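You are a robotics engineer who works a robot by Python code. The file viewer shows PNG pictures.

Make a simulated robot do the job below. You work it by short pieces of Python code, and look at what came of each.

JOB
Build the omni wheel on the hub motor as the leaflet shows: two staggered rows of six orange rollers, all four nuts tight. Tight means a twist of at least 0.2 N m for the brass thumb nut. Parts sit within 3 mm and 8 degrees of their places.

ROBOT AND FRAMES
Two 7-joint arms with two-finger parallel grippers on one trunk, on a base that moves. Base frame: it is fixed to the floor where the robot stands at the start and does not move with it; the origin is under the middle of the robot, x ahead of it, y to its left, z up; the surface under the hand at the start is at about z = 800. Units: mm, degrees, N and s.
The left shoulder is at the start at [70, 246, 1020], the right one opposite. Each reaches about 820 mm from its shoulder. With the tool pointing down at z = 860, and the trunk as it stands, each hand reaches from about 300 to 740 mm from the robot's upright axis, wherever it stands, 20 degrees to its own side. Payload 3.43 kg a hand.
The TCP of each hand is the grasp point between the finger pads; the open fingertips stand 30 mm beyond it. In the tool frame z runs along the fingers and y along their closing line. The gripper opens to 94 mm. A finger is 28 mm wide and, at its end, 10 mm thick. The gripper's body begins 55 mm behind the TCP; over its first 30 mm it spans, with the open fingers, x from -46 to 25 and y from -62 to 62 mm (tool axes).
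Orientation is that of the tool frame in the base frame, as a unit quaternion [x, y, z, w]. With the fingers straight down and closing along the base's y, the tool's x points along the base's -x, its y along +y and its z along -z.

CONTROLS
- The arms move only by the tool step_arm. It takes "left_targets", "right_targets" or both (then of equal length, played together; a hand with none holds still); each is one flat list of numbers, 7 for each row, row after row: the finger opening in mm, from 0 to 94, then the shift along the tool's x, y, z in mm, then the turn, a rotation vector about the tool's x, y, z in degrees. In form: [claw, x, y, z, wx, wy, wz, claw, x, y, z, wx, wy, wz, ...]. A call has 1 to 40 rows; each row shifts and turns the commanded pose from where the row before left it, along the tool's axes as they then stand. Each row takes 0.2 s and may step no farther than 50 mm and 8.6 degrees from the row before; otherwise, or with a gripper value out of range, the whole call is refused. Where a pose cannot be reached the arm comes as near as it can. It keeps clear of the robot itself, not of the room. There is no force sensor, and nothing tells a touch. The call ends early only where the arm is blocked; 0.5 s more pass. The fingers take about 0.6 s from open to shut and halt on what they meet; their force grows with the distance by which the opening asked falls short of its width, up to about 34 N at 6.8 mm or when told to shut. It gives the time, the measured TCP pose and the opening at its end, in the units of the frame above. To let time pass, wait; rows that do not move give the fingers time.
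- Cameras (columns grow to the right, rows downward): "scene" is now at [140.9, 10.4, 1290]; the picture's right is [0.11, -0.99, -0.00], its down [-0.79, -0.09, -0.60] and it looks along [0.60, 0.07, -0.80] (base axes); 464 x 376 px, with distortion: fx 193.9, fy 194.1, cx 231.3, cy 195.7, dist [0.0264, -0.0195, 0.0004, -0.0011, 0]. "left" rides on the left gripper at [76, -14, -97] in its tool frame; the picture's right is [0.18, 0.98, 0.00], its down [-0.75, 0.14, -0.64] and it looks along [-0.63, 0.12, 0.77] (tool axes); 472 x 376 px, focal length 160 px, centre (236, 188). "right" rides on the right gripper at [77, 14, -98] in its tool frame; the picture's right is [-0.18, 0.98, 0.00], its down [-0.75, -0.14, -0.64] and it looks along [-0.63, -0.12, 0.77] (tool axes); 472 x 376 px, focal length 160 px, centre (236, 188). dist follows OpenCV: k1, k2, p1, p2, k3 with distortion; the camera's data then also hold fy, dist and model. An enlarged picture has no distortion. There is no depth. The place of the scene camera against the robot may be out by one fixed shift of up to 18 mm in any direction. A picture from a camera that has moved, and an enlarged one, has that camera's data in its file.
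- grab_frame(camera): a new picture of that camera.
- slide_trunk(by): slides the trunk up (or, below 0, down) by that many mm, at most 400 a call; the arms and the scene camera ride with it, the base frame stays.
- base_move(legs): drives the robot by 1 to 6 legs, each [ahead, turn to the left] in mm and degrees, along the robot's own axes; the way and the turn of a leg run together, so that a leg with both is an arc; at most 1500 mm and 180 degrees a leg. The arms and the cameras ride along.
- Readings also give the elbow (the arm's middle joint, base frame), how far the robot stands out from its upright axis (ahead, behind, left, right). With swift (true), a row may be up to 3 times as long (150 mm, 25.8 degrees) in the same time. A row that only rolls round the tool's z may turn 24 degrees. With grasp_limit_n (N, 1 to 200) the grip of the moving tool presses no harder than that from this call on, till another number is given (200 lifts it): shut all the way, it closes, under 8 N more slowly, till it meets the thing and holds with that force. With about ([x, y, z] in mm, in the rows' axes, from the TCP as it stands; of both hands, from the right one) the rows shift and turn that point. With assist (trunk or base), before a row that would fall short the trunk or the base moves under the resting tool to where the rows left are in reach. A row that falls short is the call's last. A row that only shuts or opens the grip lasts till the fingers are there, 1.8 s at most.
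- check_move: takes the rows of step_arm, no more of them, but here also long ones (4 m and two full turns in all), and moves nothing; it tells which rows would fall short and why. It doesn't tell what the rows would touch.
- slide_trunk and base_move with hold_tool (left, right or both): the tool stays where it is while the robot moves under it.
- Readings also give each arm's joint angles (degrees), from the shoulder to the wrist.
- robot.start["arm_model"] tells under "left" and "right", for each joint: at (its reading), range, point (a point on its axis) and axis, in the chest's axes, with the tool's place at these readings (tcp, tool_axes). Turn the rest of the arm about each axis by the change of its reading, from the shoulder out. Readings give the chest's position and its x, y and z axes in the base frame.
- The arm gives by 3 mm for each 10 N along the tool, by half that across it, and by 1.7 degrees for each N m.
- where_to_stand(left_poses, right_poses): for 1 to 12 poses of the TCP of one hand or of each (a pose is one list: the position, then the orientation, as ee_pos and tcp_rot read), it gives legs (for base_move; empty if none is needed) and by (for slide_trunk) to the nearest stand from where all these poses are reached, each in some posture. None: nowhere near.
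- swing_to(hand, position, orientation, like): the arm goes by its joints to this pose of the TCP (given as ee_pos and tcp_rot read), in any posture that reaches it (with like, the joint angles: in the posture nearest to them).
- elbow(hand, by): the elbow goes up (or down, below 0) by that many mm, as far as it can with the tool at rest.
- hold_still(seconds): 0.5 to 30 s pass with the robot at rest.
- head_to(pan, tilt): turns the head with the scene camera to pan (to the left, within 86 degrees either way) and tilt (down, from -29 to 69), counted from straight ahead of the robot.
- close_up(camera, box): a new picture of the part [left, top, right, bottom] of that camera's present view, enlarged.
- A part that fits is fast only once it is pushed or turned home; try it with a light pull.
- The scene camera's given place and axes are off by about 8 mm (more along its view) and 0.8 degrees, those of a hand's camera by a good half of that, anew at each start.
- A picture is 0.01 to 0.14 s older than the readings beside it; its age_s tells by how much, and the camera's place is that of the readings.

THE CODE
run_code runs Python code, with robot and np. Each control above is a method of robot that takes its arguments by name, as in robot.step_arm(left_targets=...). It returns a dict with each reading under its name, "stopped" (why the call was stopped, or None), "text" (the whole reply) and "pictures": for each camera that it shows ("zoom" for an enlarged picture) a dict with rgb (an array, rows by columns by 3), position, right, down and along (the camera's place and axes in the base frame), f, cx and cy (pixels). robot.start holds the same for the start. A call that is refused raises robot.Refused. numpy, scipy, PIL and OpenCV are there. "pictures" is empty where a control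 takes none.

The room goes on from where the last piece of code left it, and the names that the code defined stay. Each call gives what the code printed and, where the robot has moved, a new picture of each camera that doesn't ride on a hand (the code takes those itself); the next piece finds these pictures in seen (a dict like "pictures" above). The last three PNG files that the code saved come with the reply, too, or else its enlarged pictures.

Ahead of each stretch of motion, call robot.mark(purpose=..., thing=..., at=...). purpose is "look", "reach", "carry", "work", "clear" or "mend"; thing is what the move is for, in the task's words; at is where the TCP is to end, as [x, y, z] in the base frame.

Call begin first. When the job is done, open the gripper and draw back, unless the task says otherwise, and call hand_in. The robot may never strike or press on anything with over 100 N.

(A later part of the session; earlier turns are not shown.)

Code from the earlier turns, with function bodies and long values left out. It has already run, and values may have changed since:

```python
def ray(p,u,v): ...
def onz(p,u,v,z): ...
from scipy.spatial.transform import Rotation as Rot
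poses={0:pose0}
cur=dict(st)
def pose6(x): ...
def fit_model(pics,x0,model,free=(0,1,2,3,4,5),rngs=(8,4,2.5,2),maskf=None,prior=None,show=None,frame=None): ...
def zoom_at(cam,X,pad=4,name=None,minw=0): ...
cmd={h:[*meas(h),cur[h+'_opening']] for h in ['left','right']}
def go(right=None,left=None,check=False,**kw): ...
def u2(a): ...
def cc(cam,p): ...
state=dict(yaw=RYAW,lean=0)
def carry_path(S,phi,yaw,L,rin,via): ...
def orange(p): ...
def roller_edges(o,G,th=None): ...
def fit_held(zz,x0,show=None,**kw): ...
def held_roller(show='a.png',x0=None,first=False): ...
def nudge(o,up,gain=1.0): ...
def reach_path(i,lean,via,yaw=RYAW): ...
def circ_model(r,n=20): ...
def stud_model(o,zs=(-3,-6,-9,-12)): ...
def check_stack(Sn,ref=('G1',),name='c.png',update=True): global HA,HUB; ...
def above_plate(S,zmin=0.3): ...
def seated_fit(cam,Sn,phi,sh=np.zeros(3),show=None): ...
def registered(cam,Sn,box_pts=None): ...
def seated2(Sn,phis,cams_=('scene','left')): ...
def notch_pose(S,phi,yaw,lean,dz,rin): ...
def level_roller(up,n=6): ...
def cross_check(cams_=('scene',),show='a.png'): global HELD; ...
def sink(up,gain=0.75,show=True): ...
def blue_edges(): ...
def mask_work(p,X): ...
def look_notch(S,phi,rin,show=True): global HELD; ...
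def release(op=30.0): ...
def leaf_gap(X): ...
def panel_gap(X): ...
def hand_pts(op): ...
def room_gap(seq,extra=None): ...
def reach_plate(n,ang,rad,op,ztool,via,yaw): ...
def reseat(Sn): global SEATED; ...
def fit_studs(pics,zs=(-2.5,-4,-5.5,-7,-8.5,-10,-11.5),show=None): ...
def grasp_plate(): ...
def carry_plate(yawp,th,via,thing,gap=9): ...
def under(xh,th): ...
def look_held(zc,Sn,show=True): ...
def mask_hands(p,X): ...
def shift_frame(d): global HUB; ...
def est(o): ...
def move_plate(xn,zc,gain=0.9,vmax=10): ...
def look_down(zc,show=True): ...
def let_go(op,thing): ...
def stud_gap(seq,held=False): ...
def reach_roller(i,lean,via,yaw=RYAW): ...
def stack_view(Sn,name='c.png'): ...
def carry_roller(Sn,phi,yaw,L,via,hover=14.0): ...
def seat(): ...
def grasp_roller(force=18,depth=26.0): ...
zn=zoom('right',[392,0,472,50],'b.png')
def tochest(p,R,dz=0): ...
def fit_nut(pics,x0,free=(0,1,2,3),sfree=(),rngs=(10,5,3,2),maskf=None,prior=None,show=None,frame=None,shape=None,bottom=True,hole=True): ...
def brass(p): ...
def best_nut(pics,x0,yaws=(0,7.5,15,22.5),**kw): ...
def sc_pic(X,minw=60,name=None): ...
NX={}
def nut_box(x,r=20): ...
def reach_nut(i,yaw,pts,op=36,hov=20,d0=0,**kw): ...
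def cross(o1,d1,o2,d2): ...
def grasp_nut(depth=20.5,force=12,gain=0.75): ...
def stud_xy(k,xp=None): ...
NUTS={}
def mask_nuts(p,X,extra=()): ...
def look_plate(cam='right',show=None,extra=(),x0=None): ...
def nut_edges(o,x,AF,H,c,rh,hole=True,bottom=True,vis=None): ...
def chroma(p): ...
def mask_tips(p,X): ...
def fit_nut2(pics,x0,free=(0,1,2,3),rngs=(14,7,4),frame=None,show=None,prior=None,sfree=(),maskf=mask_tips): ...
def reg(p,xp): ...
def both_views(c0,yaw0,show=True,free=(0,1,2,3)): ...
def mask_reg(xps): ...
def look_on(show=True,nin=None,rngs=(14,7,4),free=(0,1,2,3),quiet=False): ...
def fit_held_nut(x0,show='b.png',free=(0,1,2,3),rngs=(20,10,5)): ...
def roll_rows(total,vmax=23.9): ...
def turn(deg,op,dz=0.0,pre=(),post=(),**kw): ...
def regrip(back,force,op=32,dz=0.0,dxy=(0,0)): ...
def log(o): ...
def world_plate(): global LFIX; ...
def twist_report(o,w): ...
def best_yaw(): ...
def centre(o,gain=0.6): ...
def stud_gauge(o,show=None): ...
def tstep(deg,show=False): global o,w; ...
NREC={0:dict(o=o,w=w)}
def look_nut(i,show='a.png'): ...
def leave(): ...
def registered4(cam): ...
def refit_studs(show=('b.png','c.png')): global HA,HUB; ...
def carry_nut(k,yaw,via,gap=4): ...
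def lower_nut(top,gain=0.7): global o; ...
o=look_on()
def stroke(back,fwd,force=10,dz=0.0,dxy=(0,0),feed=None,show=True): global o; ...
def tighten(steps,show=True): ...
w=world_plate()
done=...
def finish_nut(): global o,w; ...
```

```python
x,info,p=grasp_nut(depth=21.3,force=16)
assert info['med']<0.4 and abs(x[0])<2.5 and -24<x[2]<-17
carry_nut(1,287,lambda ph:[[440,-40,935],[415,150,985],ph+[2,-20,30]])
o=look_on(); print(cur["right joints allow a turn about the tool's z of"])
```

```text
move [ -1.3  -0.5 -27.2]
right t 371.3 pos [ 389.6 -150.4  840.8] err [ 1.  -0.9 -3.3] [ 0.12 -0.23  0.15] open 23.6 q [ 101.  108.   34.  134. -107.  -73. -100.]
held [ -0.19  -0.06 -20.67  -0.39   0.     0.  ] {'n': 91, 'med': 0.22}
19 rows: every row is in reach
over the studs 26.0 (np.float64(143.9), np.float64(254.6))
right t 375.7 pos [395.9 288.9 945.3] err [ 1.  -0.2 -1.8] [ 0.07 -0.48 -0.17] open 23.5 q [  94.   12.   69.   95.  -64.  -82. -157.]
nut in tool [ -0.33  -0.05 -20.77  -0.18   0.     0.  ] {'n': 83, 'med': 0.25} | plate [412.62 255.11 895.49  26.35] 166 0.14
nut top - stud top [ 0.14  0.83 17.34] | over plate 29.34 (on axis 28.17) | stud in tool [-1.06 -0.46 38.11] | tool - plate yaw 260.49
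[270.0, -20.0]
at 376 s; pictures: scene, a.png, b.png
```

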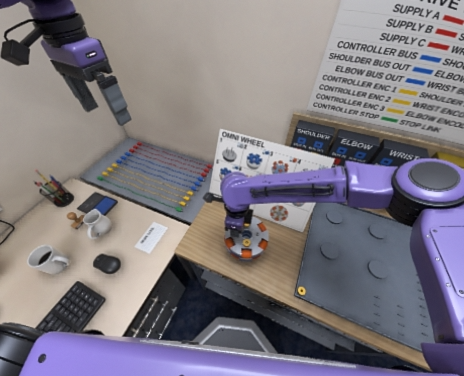

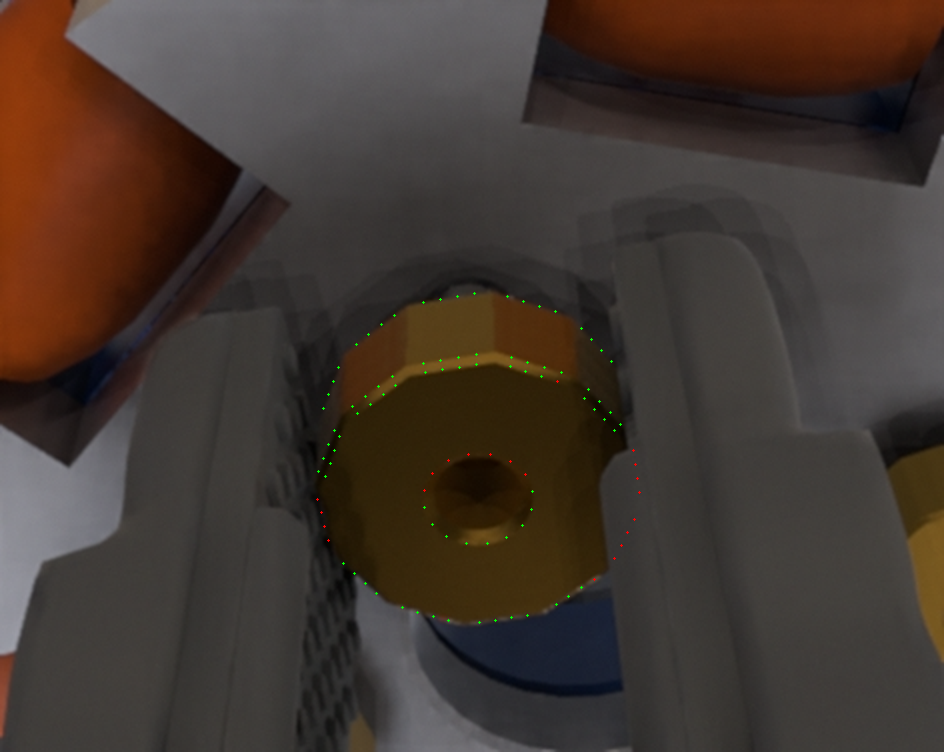

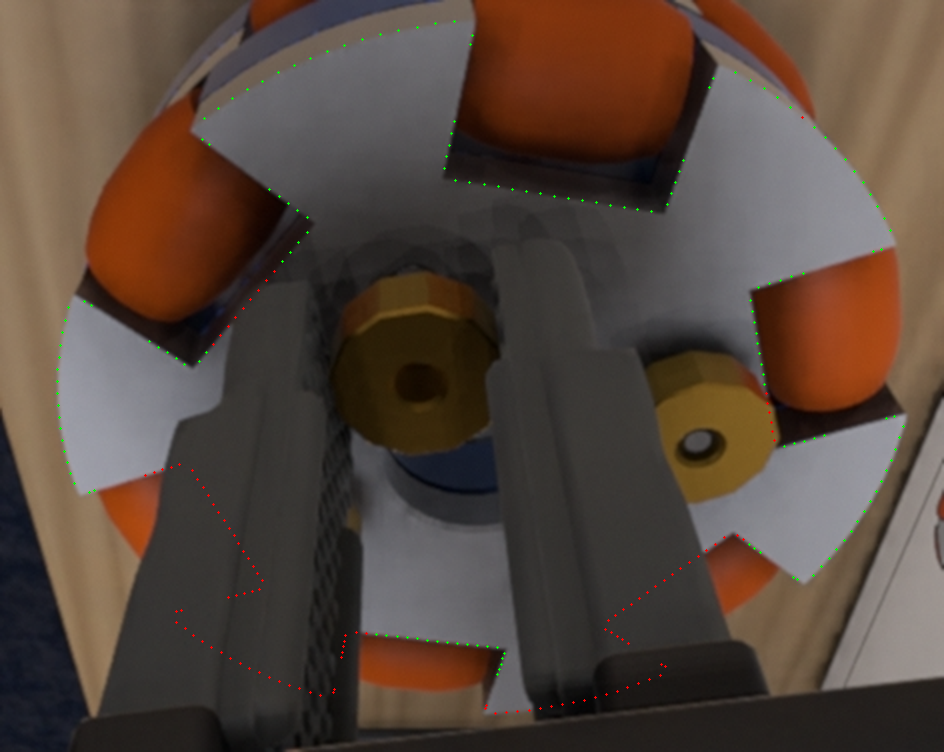

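```python
p0,R0,_=cmd['right']; d=np.r_[-0.55*o['d'][:2],0]; dz=5.8-o['d'][2]; state['nin']=o['x']
go([(p0+d+[0,0,dz*f],R0,0) for f in (0.1,0.35,0.65,0.87,1)]); o=look_on()
```

```text
right t 377.0 pos [394.3 288.2 935.8] err [-0.5 -0.5  0.3] [ 0.05 -0.32 -0.17] open 23.5 q [  92.   12.   69.   95.  -66.  -82. -157.]
nut in tool [ -0.52  -0.05 -21.17  -0.11   0.     0.  ] {'n': 85, 'med': 0.27} | plate [411.47 255.6  895.62  26.38] 148 0.14
nut top - stud top [-0.02  0.37  7.62] | over plate 19.62 (on axis 19.08) | stud in tool [-0.87 -0.08 28.79] | tool - plate yaw 260.47
at 377 s; pictures: scene, a.png, b.png
```

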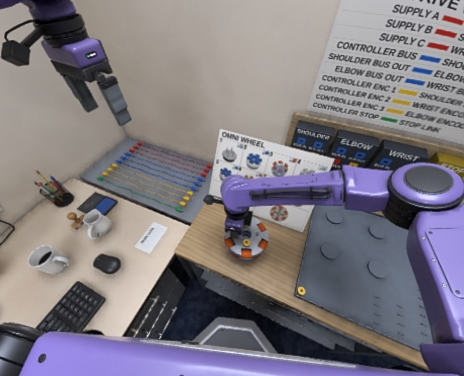

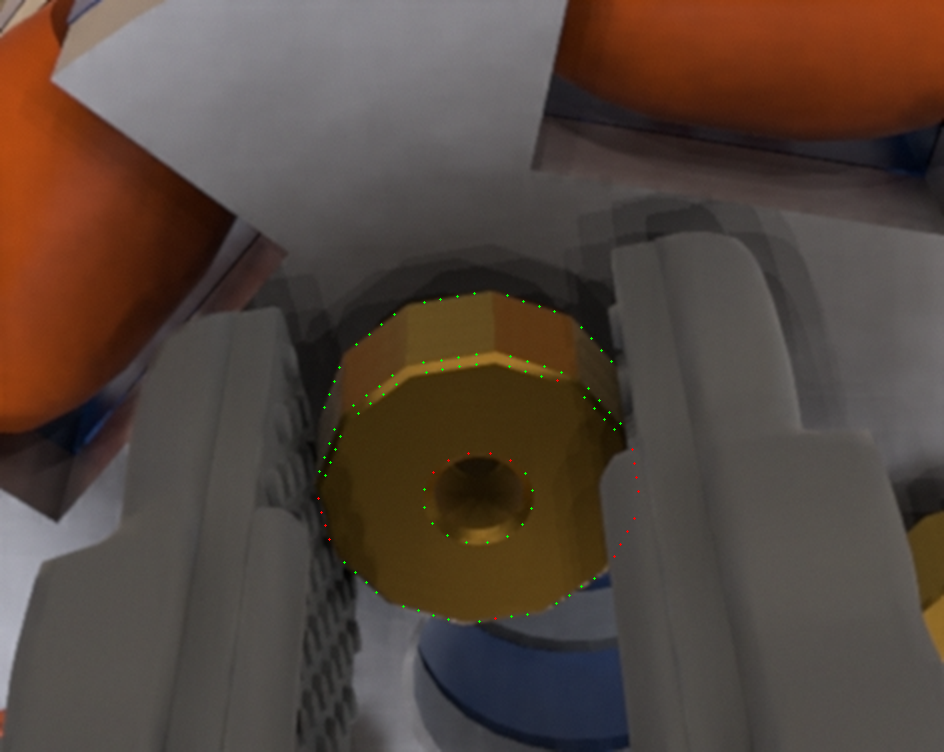

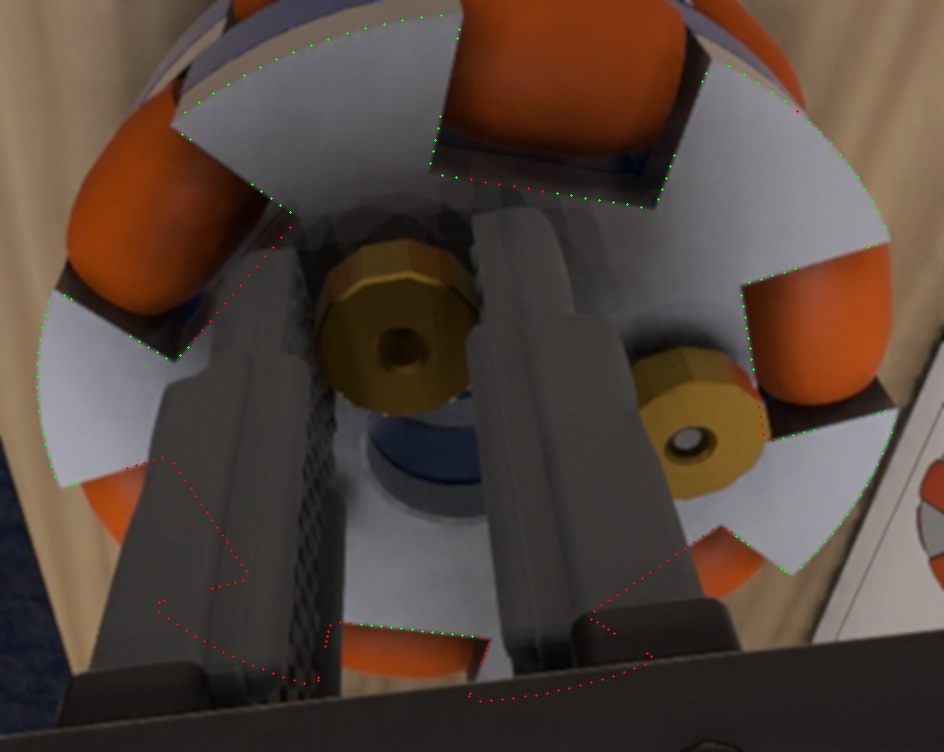

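```python
p0,R0,_=cmd['right']; a=np.cumsum(roll_rows(315)); r=go([(p0,R0@Rot.from_euler('z',x_,degrees=True).as_matrix(),0) for x_ in a],check=True)
assert 'every row is in reach' in r['text']
robot.mark(purpose='work',thing='brass thumb nut',at=list(map(float,cmd['right'][0]-[0,0,3])))
state['nin']=o['x']; turn(300,0,dz=0.3); o=look_on(); print(np.round(stud_gauge(o),2))
```

```text
15 rows: every row is in reach
right t 380.4 pos [394.5 288.4 935.6] err [-0.3 -0.3  0.4] [-0.15 -0.33 -0.1 ] open 23.5 q [124. -14.  35.  94. -26. -43. 111.]
nut in tool [ -0.41  -0.   -20.92   0.3    0.     0.  ] {'n': 90, 'med': 0.26} | plate [411.8  255.48 895.54  26.28] 154 0.18
nut top - stud top [-0.5   0.28  7.08] | over plate 19.08 (on axis 18.26) | stud in tool [-0.93 -0.15 28.01] | tool - plate yaw 320.60
[-3.24  0.02  0.35]
at 380 s; pictures: scene, a.png, b.png
```

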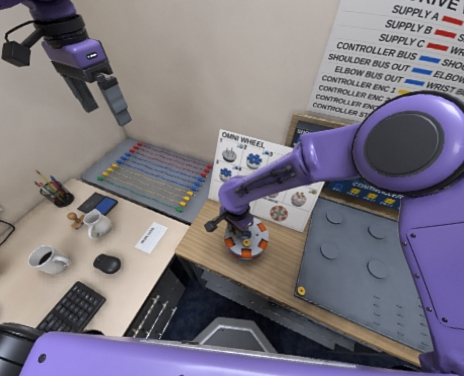

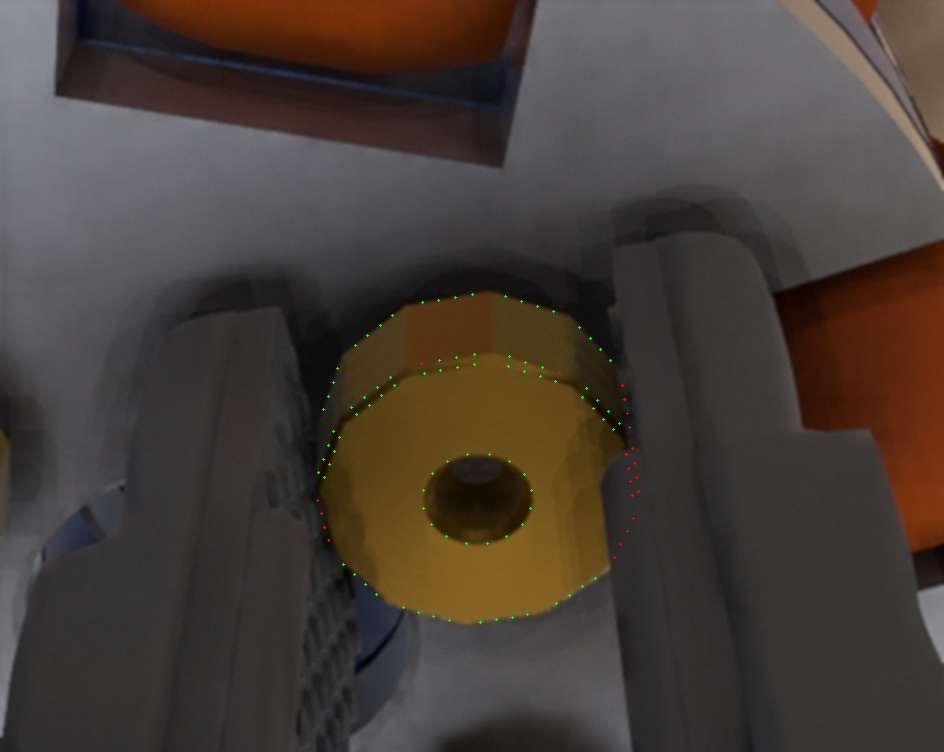

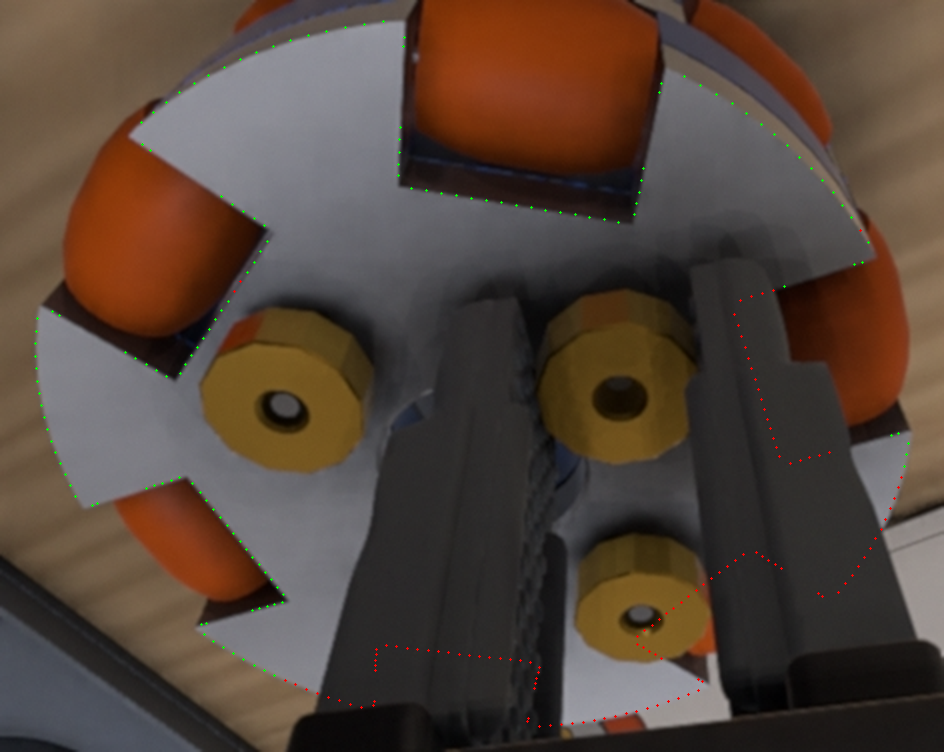

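```python
def stud_gauge(o,show=None):
    p=o['pn']; t,R,_=poses[p['stamp']]['right']; F=(t,R@np.diag([1.,-1,-1])); tn,Rn=pose6(o['x']); Fn=(F[0]+F[1]@tn,F[1])
    z0=-(o['h']-13.3); x,info=fit_model([p],[0,0,z0,0,0,0],circ_model(1.95,24),free=(2,),rngs=(3,2.5,2),frame=Fn,show=show,
        maskf=lambda p_,X:np.linalg.norm((p_['position']+(X-p_['position'])*((Fn[0][2]-0.6-p_['position'][2])/(X[:,2]-p_['position'][2]))[:,None]-Fn[0])[:,:2],axis=1)<3.0)
    return x[2],info['n'],info['med']
print([np.round(stud_gauge(NREC[k]['o']),2) for k in NREC],np.round(stud_gauge(o),2))
p0,R0,_=cmd['right']; a=np.cumsum(roll_rows(30)); r=go([(p0,R0@Rot.from_euler('z',x_,degrees=True).as_matrix(),0) for x_ in a],check=True)
F_=330 if 'every row is in reach' in r['text'] else 300
stroke(300,F_,dz=0.9,show=False)
assert o['ok'] and abs(o['x'][3])<6
stroke(F_,F_,dz=0.3)
```

```text
[array([-1.64, 24.  ,  0.55]), array([-1.83, 24.  ,  0.26])] [-5.   10.    0.33]
3 rows: every row is in reach
right t 389.1 pos [395.5 288.6 934. ] err [ 0.7 -0.1 -1.2] [ 0.13 -0.3  -0.01] open 23.6 q [125. -15.  34.  95. -24. -42. 139.]
nut in tool [ -0.46  -0.04 -20.76   0.52   0.     0.  ] {'n': 90, 'med': 0.22} | plate [412.13 255.67 895.35  26.39] 143 0.13
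nut top - stud top [-0.23  0.37  5.93] | over plate 17.93 (on axis 17.31) | stud in tool [-0.87 -0.1  26.7 ] | tool - plate yaw 290.87
gauge [-4.06 12.    0.14] yaw -42.7
right t 397.8 pos [395.4 288.  933.6] err [ 0.6 -0.7 -1. ] [-0.15 -0.07 -0.13] open 24.0 q [124. -14.  35.  94. -26. -43. 140.]
nut in tool [  0.08   0.01 -21.09   1.47   0.     0.  ] {'n': 96, 'med': 0.21} | plate [411.69 255.24 894.92  26.35] 144 0.11
nut top - stud top [-0.21  0.39  5.  ] | over plate 17.00 (on axis 16.37) | stud in tool [-0.32 -0.16 26.08] | tool - plate yaw 291.37
gauge [-3.15 15.    0.19] yaw -42.2
at 398 s; pictures: scene, a.png, b.png
```

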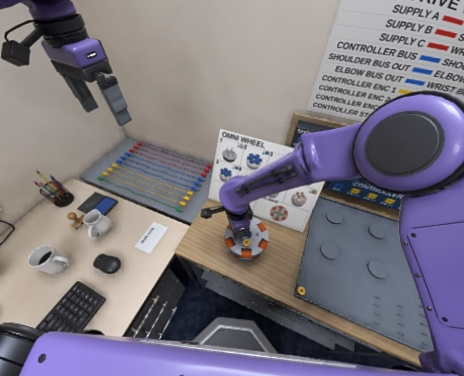

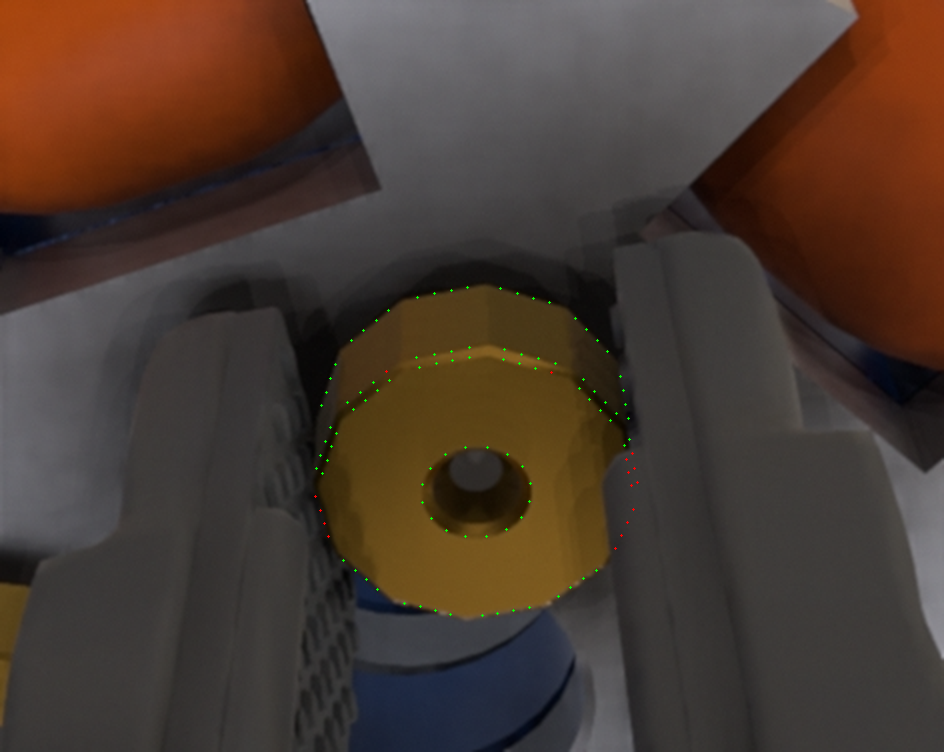

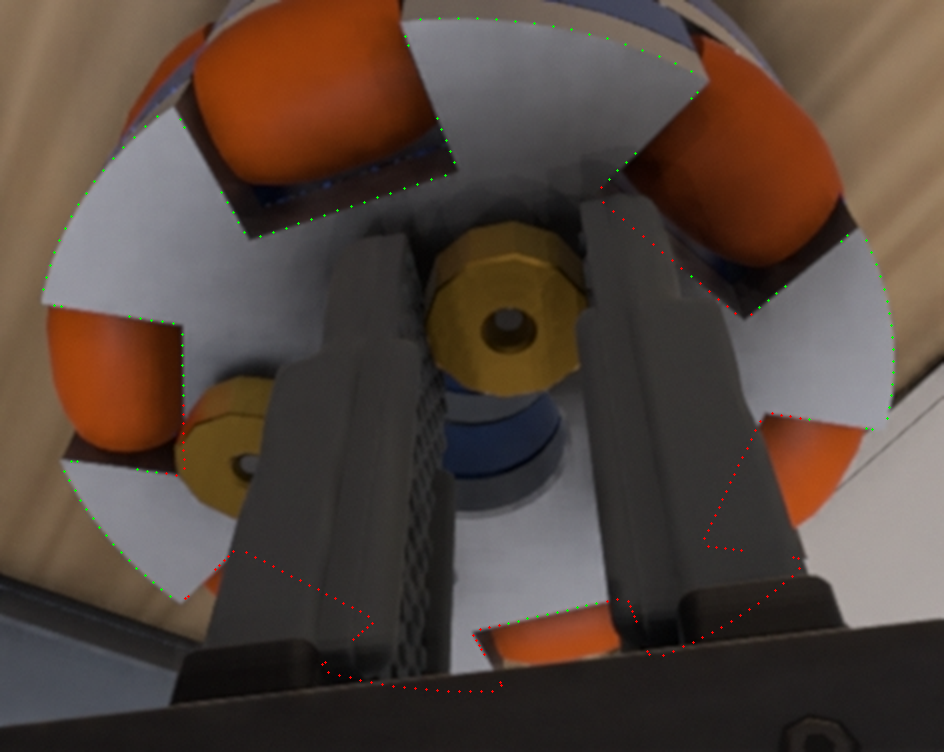

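```python
stroke(330,330,show=False)
assert o['ok'] and abs(o['x'][3])<6
w=world_plate()
stroke(330,135,force=200,dz=0.3,feed=0.3); w=world_plate(); twist_report(o,w)
```

```text
right t 406.6 pos [395.  288.2 933.1] err [ 0.2 -0.5 -0.6] [ 0.17 -0.19  0.1 ] open 24.0 q [124. -14.  35.  95. -27. -43. 139.]
nut in tool [ -0.3   -0.03 -21.47   0.01   0.     0.  ] {'n': 92, 'med': 0.24} | plate [411.93 255.81 895.4   26.35] 140 0.13
nut top - stud top [-0.23  0.38  4.21] | over plate 16.21 (on axis 15.57) | stud in tool [-0.72 -0.12 25.69] | tool - plate yaw 293.00
gauge [-2.29 22.    0.31] yaw -40.7
scene [412.19 255.29 899.28  26.32] 176 0.05 | left [410.94 253.92 894.8   26.4 ] 77 0.06 | 
right t 412.9 pos [395.1 287.6 931.5] err [ 0.3 -1.1 -2.2] [-0.11  0.03 -0.07] open 22.9 q [ 96.  10.  64.  94. -64. -76. -27.]
nut in tool [ -0.55  -0.03 -19.82  -0.25   0.     0.  ] {'n': 83, 'med': 0.19} | plate [411.39 254.95 895.64  26.35] 188 0.22
nut top - stud top [ 0.35 -0.34  3.8 ] | over plate 15.80 (on axis 15.10) | stud in tool [-1.02 -0.13 23.62] | tool - plate yaw 127.80
gauge [-2.02 24.    0.28] yaw 154.3
scene [411.83 255.67 897.61  26.32] 191 0.05 | left [410.67 254.37 894.94  26.37] 137 0.08 | 
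wrist lag -0.13 | nut on plate (mod 30) 7.55 | plate yaw 26.37 | opening 22.9
at 413 s; pictures: scene, a.png, b.png
```

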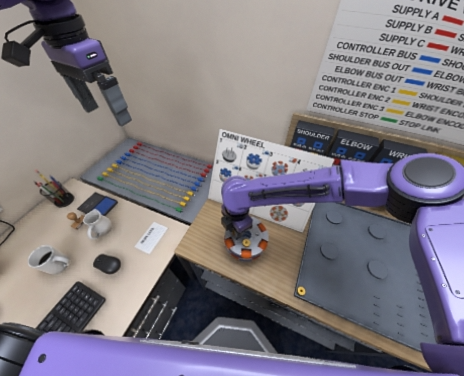

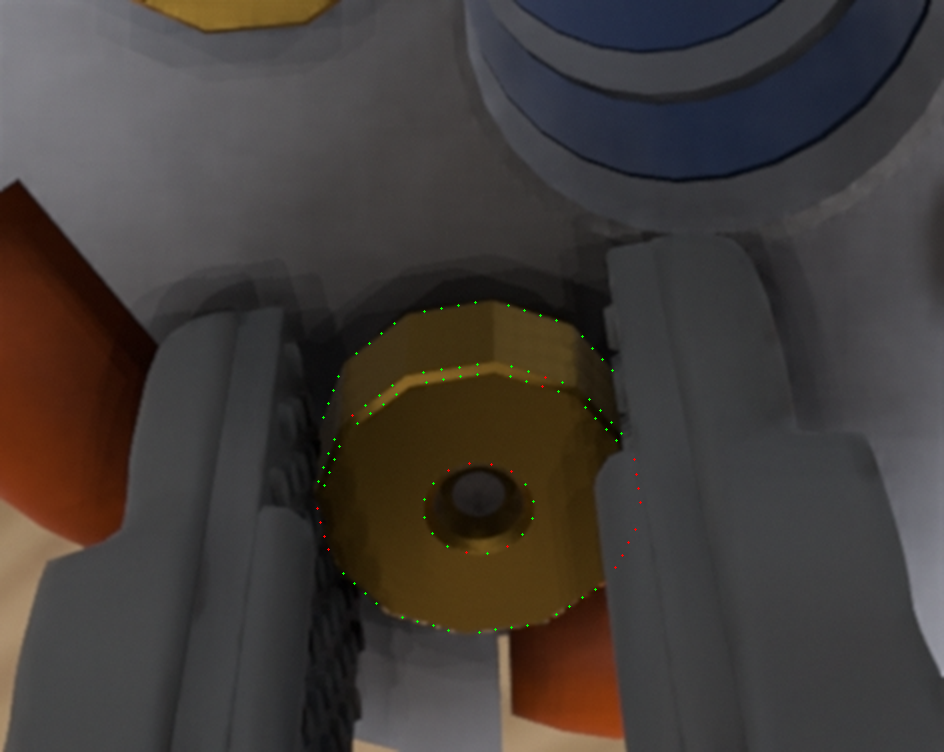

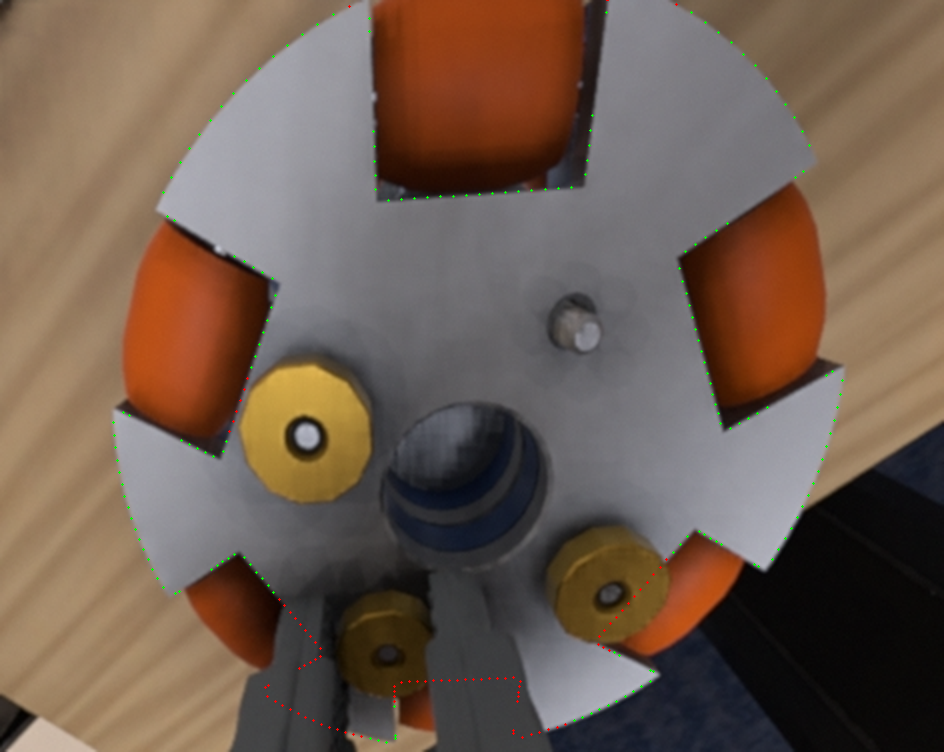

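```python
done=tighten([45,45,45,25,25]); print(done,state['yaw'])
```

```text
right t 414.2 pos [394.8 287.3 931.4] err [-0.  -1.4 -2.3] [-0.07 -0.09  0.07] open 22.9 q [103.   7.  58.  94. -59. -69.  15.]
nut in tool [ -0.38  -0.06 -19.52  -0.35   0.     0.  ] {'n': 87, 'med': 0.26} | plate [411.69 255.55 895.7   26.3 ] 187 0.16
nut top - stud top [-0.09 -0.63  4.08] | over plate 16.08 (on axis 15.22) | stud in tool [-0.95 -0.22 23.6 ] | tool - plate yaw 83.10
scene [411.82 255.68 901.08  26.33] 144 0.04 | left [410.88 254.63 894.46  26.39] 114 0.06 | 
wrist lag 0.18 | nut on plate (mod 30) 22.75 | plate yaw 26.39 | opening 22.9
gauge [-2.06 24.    0.34]
slip -0.1 hub turned 0.01
right t 415.4 pos [395.8 287.4 930.1] err [ 1.  -1.3 -3.6] [-0.04 -0.16  0.37] open 22.9 q [108.   3.  52.  94. -54. -62.  55.]
nut in tool [ -0.35  -0.06 -19.49  -0.41   0.     0.  ] {'n': 89, 'med': 0.25} | plate [412.28 255.64 894.78  26.22] 173 0.22
nut top - stud top [-0.54 -0.54  4.12] | over plate 16.12 (on axis 15.05) | stud in tool [-1.06 -0.19 23.61] | tool - plate yaw 38.45
scene [412.17 255.36 896.89  26.3 ] 142 0.05 | left [410.82 253.94 895.12  26.35] 134 0.07 | 
wrist lag 0.49 | nut on plate (mod 30) 8.04 | plate yaw 26.35 | opening 22.9
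gauge [-1.77 24.    0.39]
slip -0.1 hub turned -0.04
right t 416.6 pos [395.6 287.8 930. ] err [ 0.8 -0.9 -3.7] [-0.07 -0.25  0.51] open 22.9 q [114.  -3.  45.  94. -46. -54.  94.]
nut in tool [ -0.56  -0.01 -19.99   0.68   0.     0.  ] {'n': 90, 'med': 0.27} | plate [412.07 255.04 895.    26.13] 194 0.15
nut top - stud top [-0.49  0.03  3.62] | over plate 15.62 (on axis 14.94) | stud in tool [-1.01 -0.17 23.61] | tool - plate yaw 353.63
scene [412.07 255.54 898.65  26.33] 156 0.04 | left [411.   254.19 894.58  26.37] 137 0.06 | 
wrist lag 0.70 | nut on plate (mod 30) 24.31 | plate yaw 26.37 | opening 22.9
gauge [-1.63 24.    0.48]
slip 1.1 hub turned 0.02
right t 417.6 pos [395.6 287.9 930.7] err [ 0.8 -0.8 -3. ] [ 0.1  -0.23  0.54] open 22.9 q [117.  -6.  41.  94. -41. -50. 114.]
nut in tool [ -0.43  -0.01 -20.06   1.82   0.     0.  ] {'n': 88, 'med': 0.24} | plate [412.11 255.53 894.98  26.21] 162 0.17
nut top - stud top [-0.44  0.16  3.55] | over plate 15.55 (on axis 14.87) | stud in tool [-0.88 -0.12 23.61] | tool - plate yaw 328.58
scene [412.09 255.5  897.67  26.28] 190 0.05 | left [410.82 253.95 894.67  26.29] 110 0.05 | 
wrist lag 0.56 | nut on plate (mod 30) 0.41 | plate yaw 26.29 | opening 22.9
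gauge [-1.57 24.    0.52]
slip 1.1 hub turned -0.08
right t 418.6 pos [395.8 287.9 930.7] err [ 1.  -0.8 -3. ] [-0.06 -0.22  0.68] open 22.9 q [121. -11.  37.  94. -32. -45. 132.]
nut in tool [ -0.11  -0.03 -19.92   3.12   0.     0.  ] {'n': 89, 'med': 0.21} | plate [412.31 255.53 895.58  26.22] 141 0.14
nut top - stud top [-0.38  0.38  3.57] | over plate 15.57 (on axis 14.80) | stud in tool [-0.62 -0.12 23.5 ] | tool - plate yaw 303.76
scene [412.03 255.22 898.07  26.25] 180 0.04 | left [411.01 254.09 894.75  26.28] 77 0.06 | 
wrist lag 0.73 | nut on plate (mod 30) 6.89 | plate yaw 26.28 | opening 22.9
gauge [-1.57 24.    0.44]
slip 1.3 hub turned -0.01
False -30.69492083669678
at 419 s; pictures: scene, a.png, b.png
```

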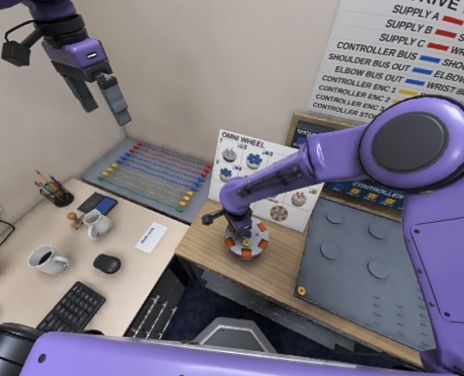

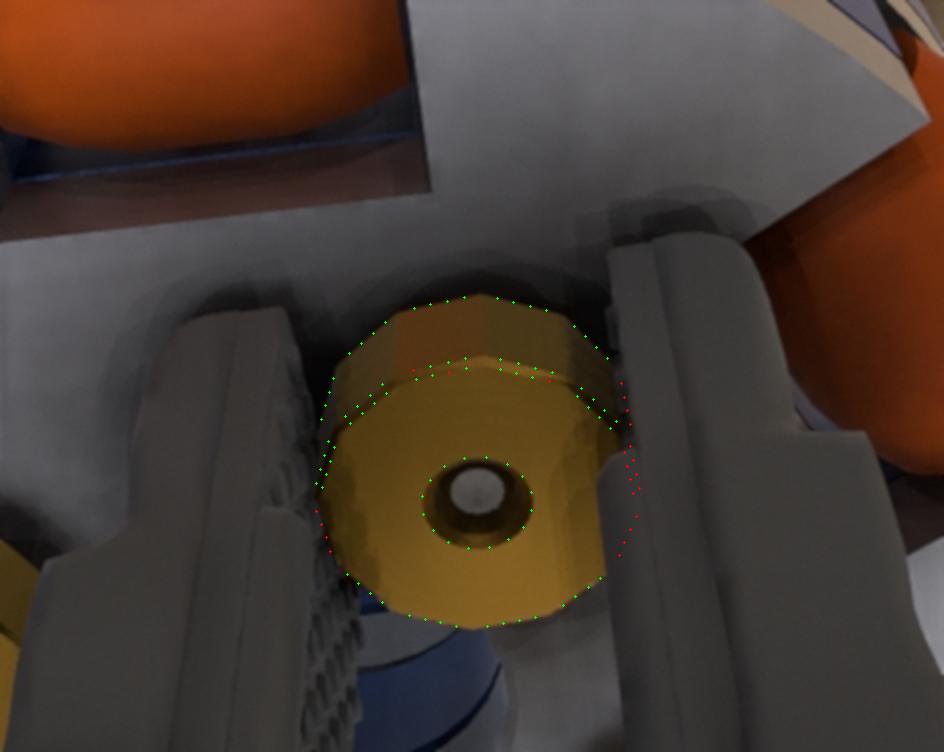

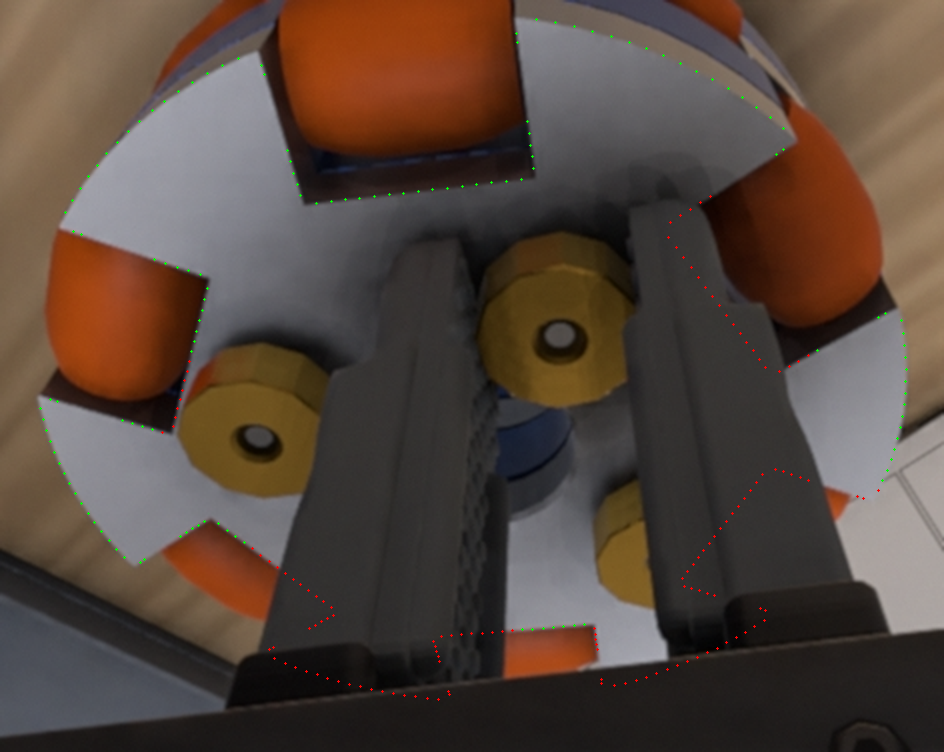

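```python
sp=finish_nut()
reach_nut(0,139.7,leave()+[np.array([385,150,975.]),NX[0][:3]+[10,12,85]],op=34,hov=14,d0=8)
pn=look_nut(0); pics=refit_studs(show=('c.png',))
zc_=zoom_at('right',np.r_[nut_box(NX[0],38)],minw=90,name='b.png')
```

```text
right t 419.3 pos [394.8 287.6 931.4] err [-0.  -1.1 -2.3] [ 0.08 -0.14  0.06] open 36.3 q [122. -11.  37.  94. -32. -45. 133.]
nut in tool [ -0.03   0.3  -20.84   3.6    0.     0.  ] {'n': 105, 'med': 0.23} | plate [411.5  255.13 894.81  26.23] 131 0.12
nut top - stud top [-0.37  0.38  3.65] | over plate 15.65 (on axis 14.88) | stud in tool [-0.54 -0.44 24.49] | tool - plate yaw 303.07
scene [411.91 255.1  898.03  26.25] 179 0.04 | left [410.88 253.99 894.84  26.3 ] 70 0.05 | 
wrist lag 0.06 | nut on plate (mod 30) 6.67 | plate yaw 26.30 | opening 36.3
spring of the wrist 0.69 -> 0.41 N m gauge [-1.56 24.    0.42]
24 rows: every row is in reach
right t 424.6 pos [360.7  26.1 863.5] err [ 2.   0.7 -1.8] [ 0.07 -0.15  0.06] open 34.1 q [ 111.   42.   26.  135. -104.  -53.   -6.]
nut 1 [359.    25.52 821.28 -10.48   0.     0.  ] {'n': 98, 'med': 0.16} in tool [-1.16  1.77 41.53]
scene [411.63 255.13 899.9   26.26  -0.25   0.06] 258 0.04
left [410.83 254.63 894.87  26.26  -0.2   -0.08] 256 0.07
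studs [411.18 256.79  26.66   2.95] 26 0.07
at 425 s; pictures: scene, a.png, c.png, b.png
```

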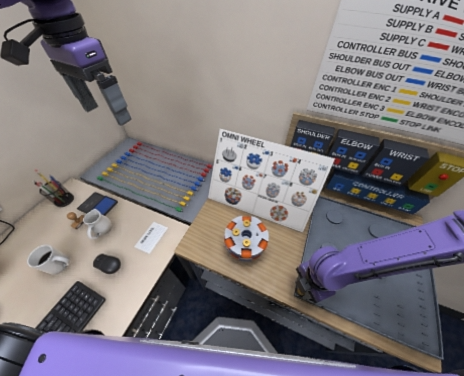

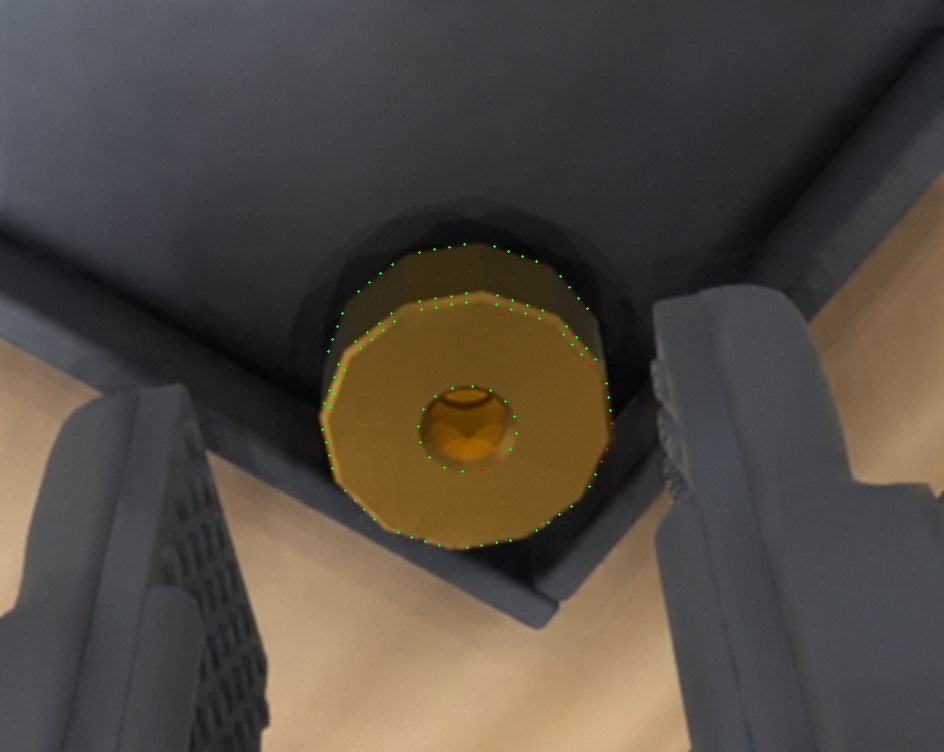

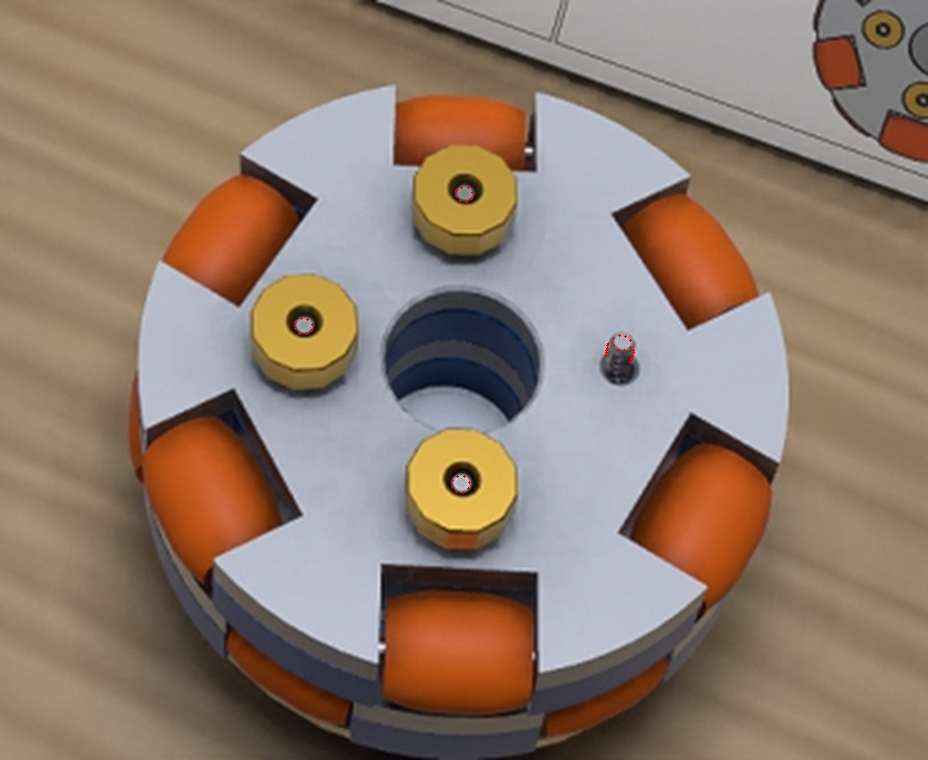

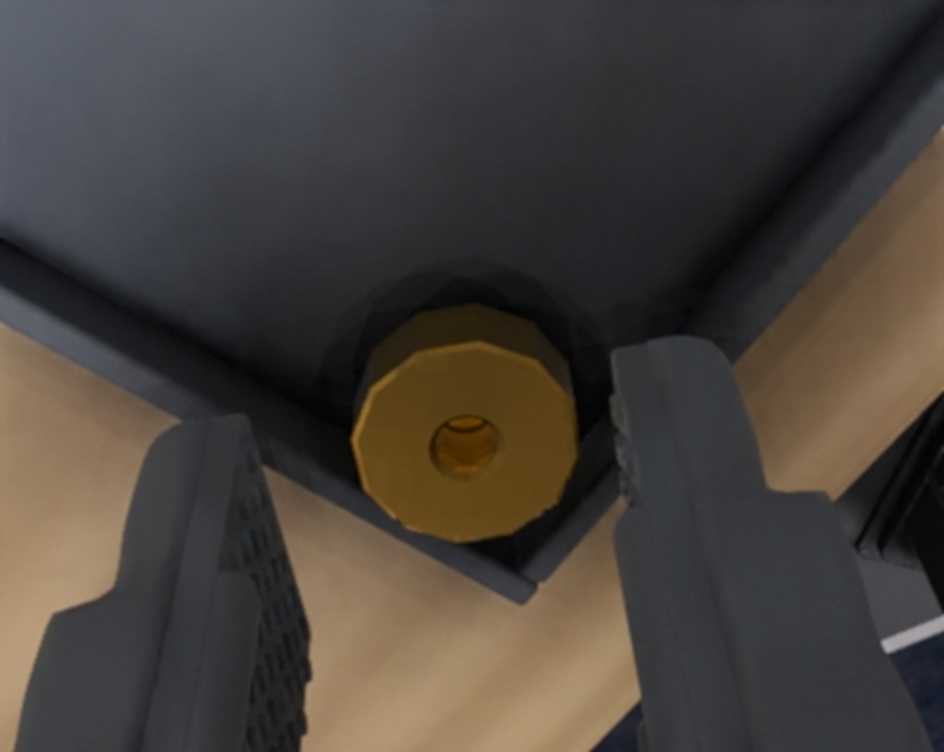

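```python
zf=NX[0][2]-15.7
n_=u2(96)
for z in (813,814,815,816,817,818):
    a=onz(pn,0,235/2,zf); b=onz(pn,0,290/2,z); a2=onz(pn,941/2,27/2,zf); b2=onz(pn,941/2,105/2,z)
    print(z,round((b-a)@n_,2),round((b2-a2)@u2(6),2),'nut to rims',round((a-NX[0][:3])@n_,1),round((NX[0][:3]-a2)@u2(6),1))
pr=cc('right',zn)
for uv1,uv2 in (((540,629),(362,503)),((559,604),(417,458))):
    o1,d1=ray(pn,uv1[0]/2,uv1[1]/2); o2,d2=ray(pr,uv2[0]/2,uv2[1]/2); print(cross(o1,d1,o2,d2))
c1,c2=pn['position'],pr['position']; print('nut top by the same two views',cross(c1,NX[0][:3]-c1,c2,np.array([358.68,25.43,820.52])-c2))
```

```text
813 0.71 -1.13 nut to rims 13.7 16.6
814 0.17 -0.68 nut to rims 13.7 16.6
815 -0.37 -0.23 nut to rims 13.7 16.6
816 -0.91 0.22 nut to rims 13.7 16.6
817 -1.46 0.67 nut to rims 13.7 16.6
818 -2.0 1.12 nut to rims 13.7 16.6
(array([337.809,  39.833, 816.005]), np.float64(0.3836343456807483))
(array([338.268,  36.536, 816.095]), np.float64(0.13297274874714082))
nut top by the same two views (array([358.844,  25.694, 820.88 ]), np.float64(0.0025404077015432585))
at 425 s; pictures: none, as the robot has not moved
```

```python
p0,R0,_=cmd['right']; v=state['v']; d=R0@np.array([0.75*v[0]+0.3,0.75*v[1],v[2]-28.5])
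go([(p0+d*[s**0.5,s**0.5,s],R0,34) for s in (0.3,0.75,1)])
x,info,p=fit_held_nut([0,0,-28.5,0,0,0],show='a.png'); print(x.round(2),info)
```

```text
right t 425.7 pos [359.4  23.9 849.4] err [ 2.  -0.9 -2.9] [ 0.18 -0.19  0.06] open 34.1 q [ 108.   41.   27.  134. -106.  -52.   -4.]
[ -0.48  -0.35 -28.06  -0.34   0.     0.  ] {'n': 94, 'med': 0.15}
at 426 s; pictures: scene, a.png
```

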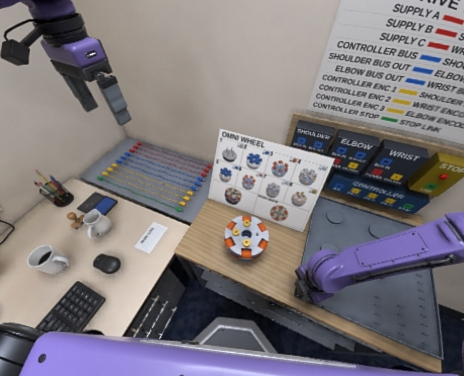

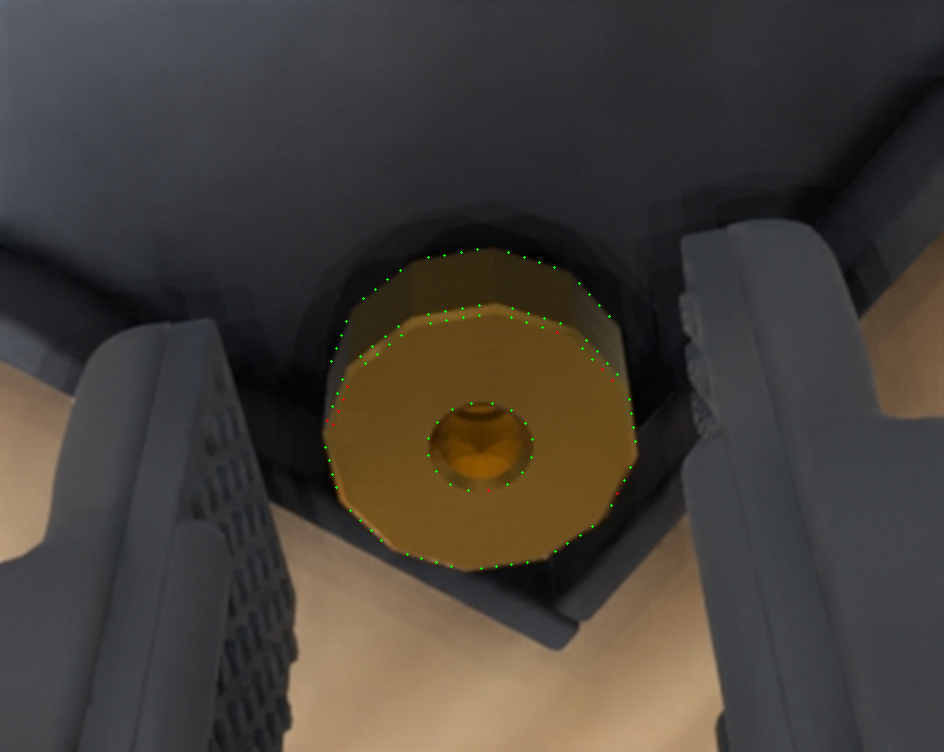

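```python
p0,R0,_=cmd['right']; p1=p0+[0,0,-2.6]
go([(p0+[0,0,-1.6],R0,34),(p1,R0,34),(p1,R0,0)],grasp_limit_n=20)
x,info,p=fit_held_nut([0,0,-25.5,0,0,0],show='a.png'); print(x.round(2),info); state['nin']=x
print(fit_held_nut(x,show=None,free=(0,1,2,3,4,5),rngs=(6,4))[:2])
```

```text
right t 426.9 pos [357.8  24.  847.4] err [ 0.4 -0.8 -2.3] [ 0.11 -0.04  0.06] open 23.2 q [ 108.   40.   27.  133. -107.  -52.   -4.]
[ -0.14  -0.05 -25.78  -0.64   0.     0.  ] {'n': 85, 'med': 0.18}
(array([ -0.15 ,  -0.02 , -25.799,  -0.539,  -0.622,   0.084]), {'n': 89, 'med': 0.17})
at 427 s; pictures: scene, a.png
```

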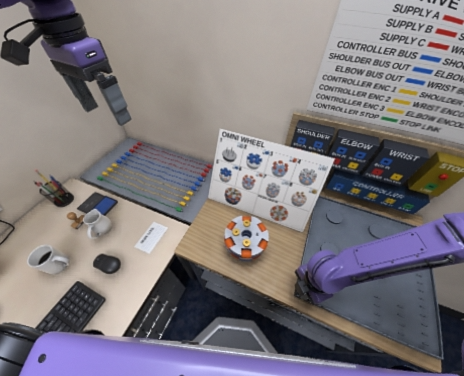

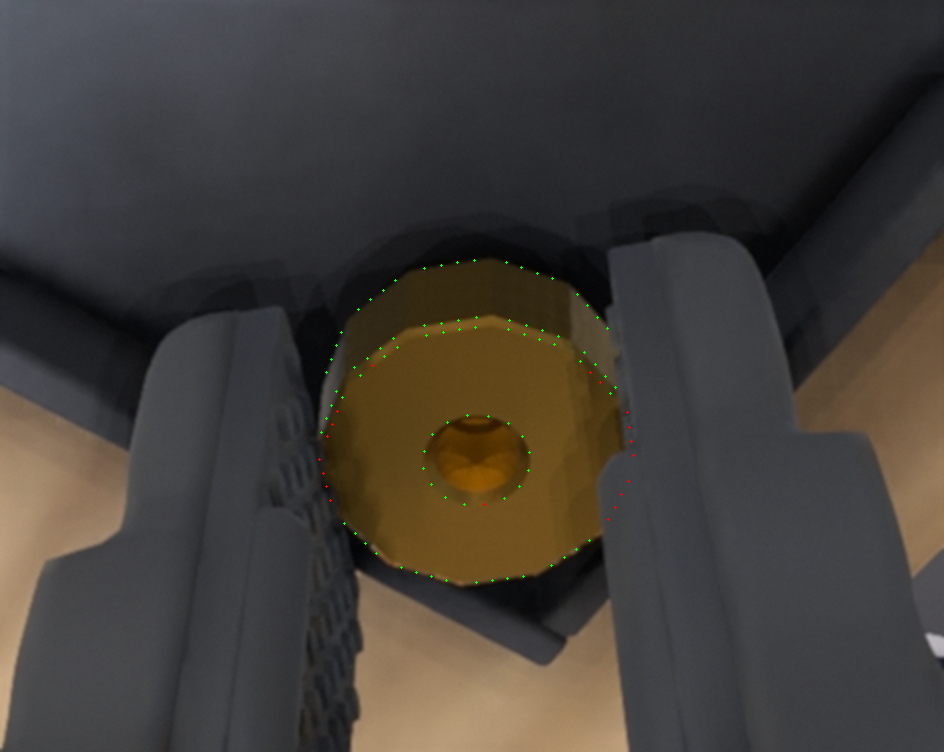

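```python
p0,R0,_=cmd['right']; aw=u2(321)
robot.mark(purpose='carry',thing='brass thumb nut',at=list(map(float,stud_xy(3)+[0,0,33])))
go([(p0+aw*a_+[0,0,z_],R0,0) for a_,z_ in((0.5,3),(1.5,9),(3,17),(4,22))],grasp_limit_n=26)
x,info,p=fit_held_nut(state['nin'],show='a.png',free=(0,1,2,3,4,5)); print(x.round(2),info)
```

```text
right t 428.2 pos [361.9  22.5 869.8] err [ 1.4  0.2 -1.9] [ 0.11 -0.04  0.06] open 23.2 q [ 114.   43.   26.  137. -102.  -53.   -7.]
[ -0.43   0.01 -26.3   -0.21  -0.91  -0.25] {'n': 93, 'med': 0.14}
at 428 s; pictures: scene, a.png
```

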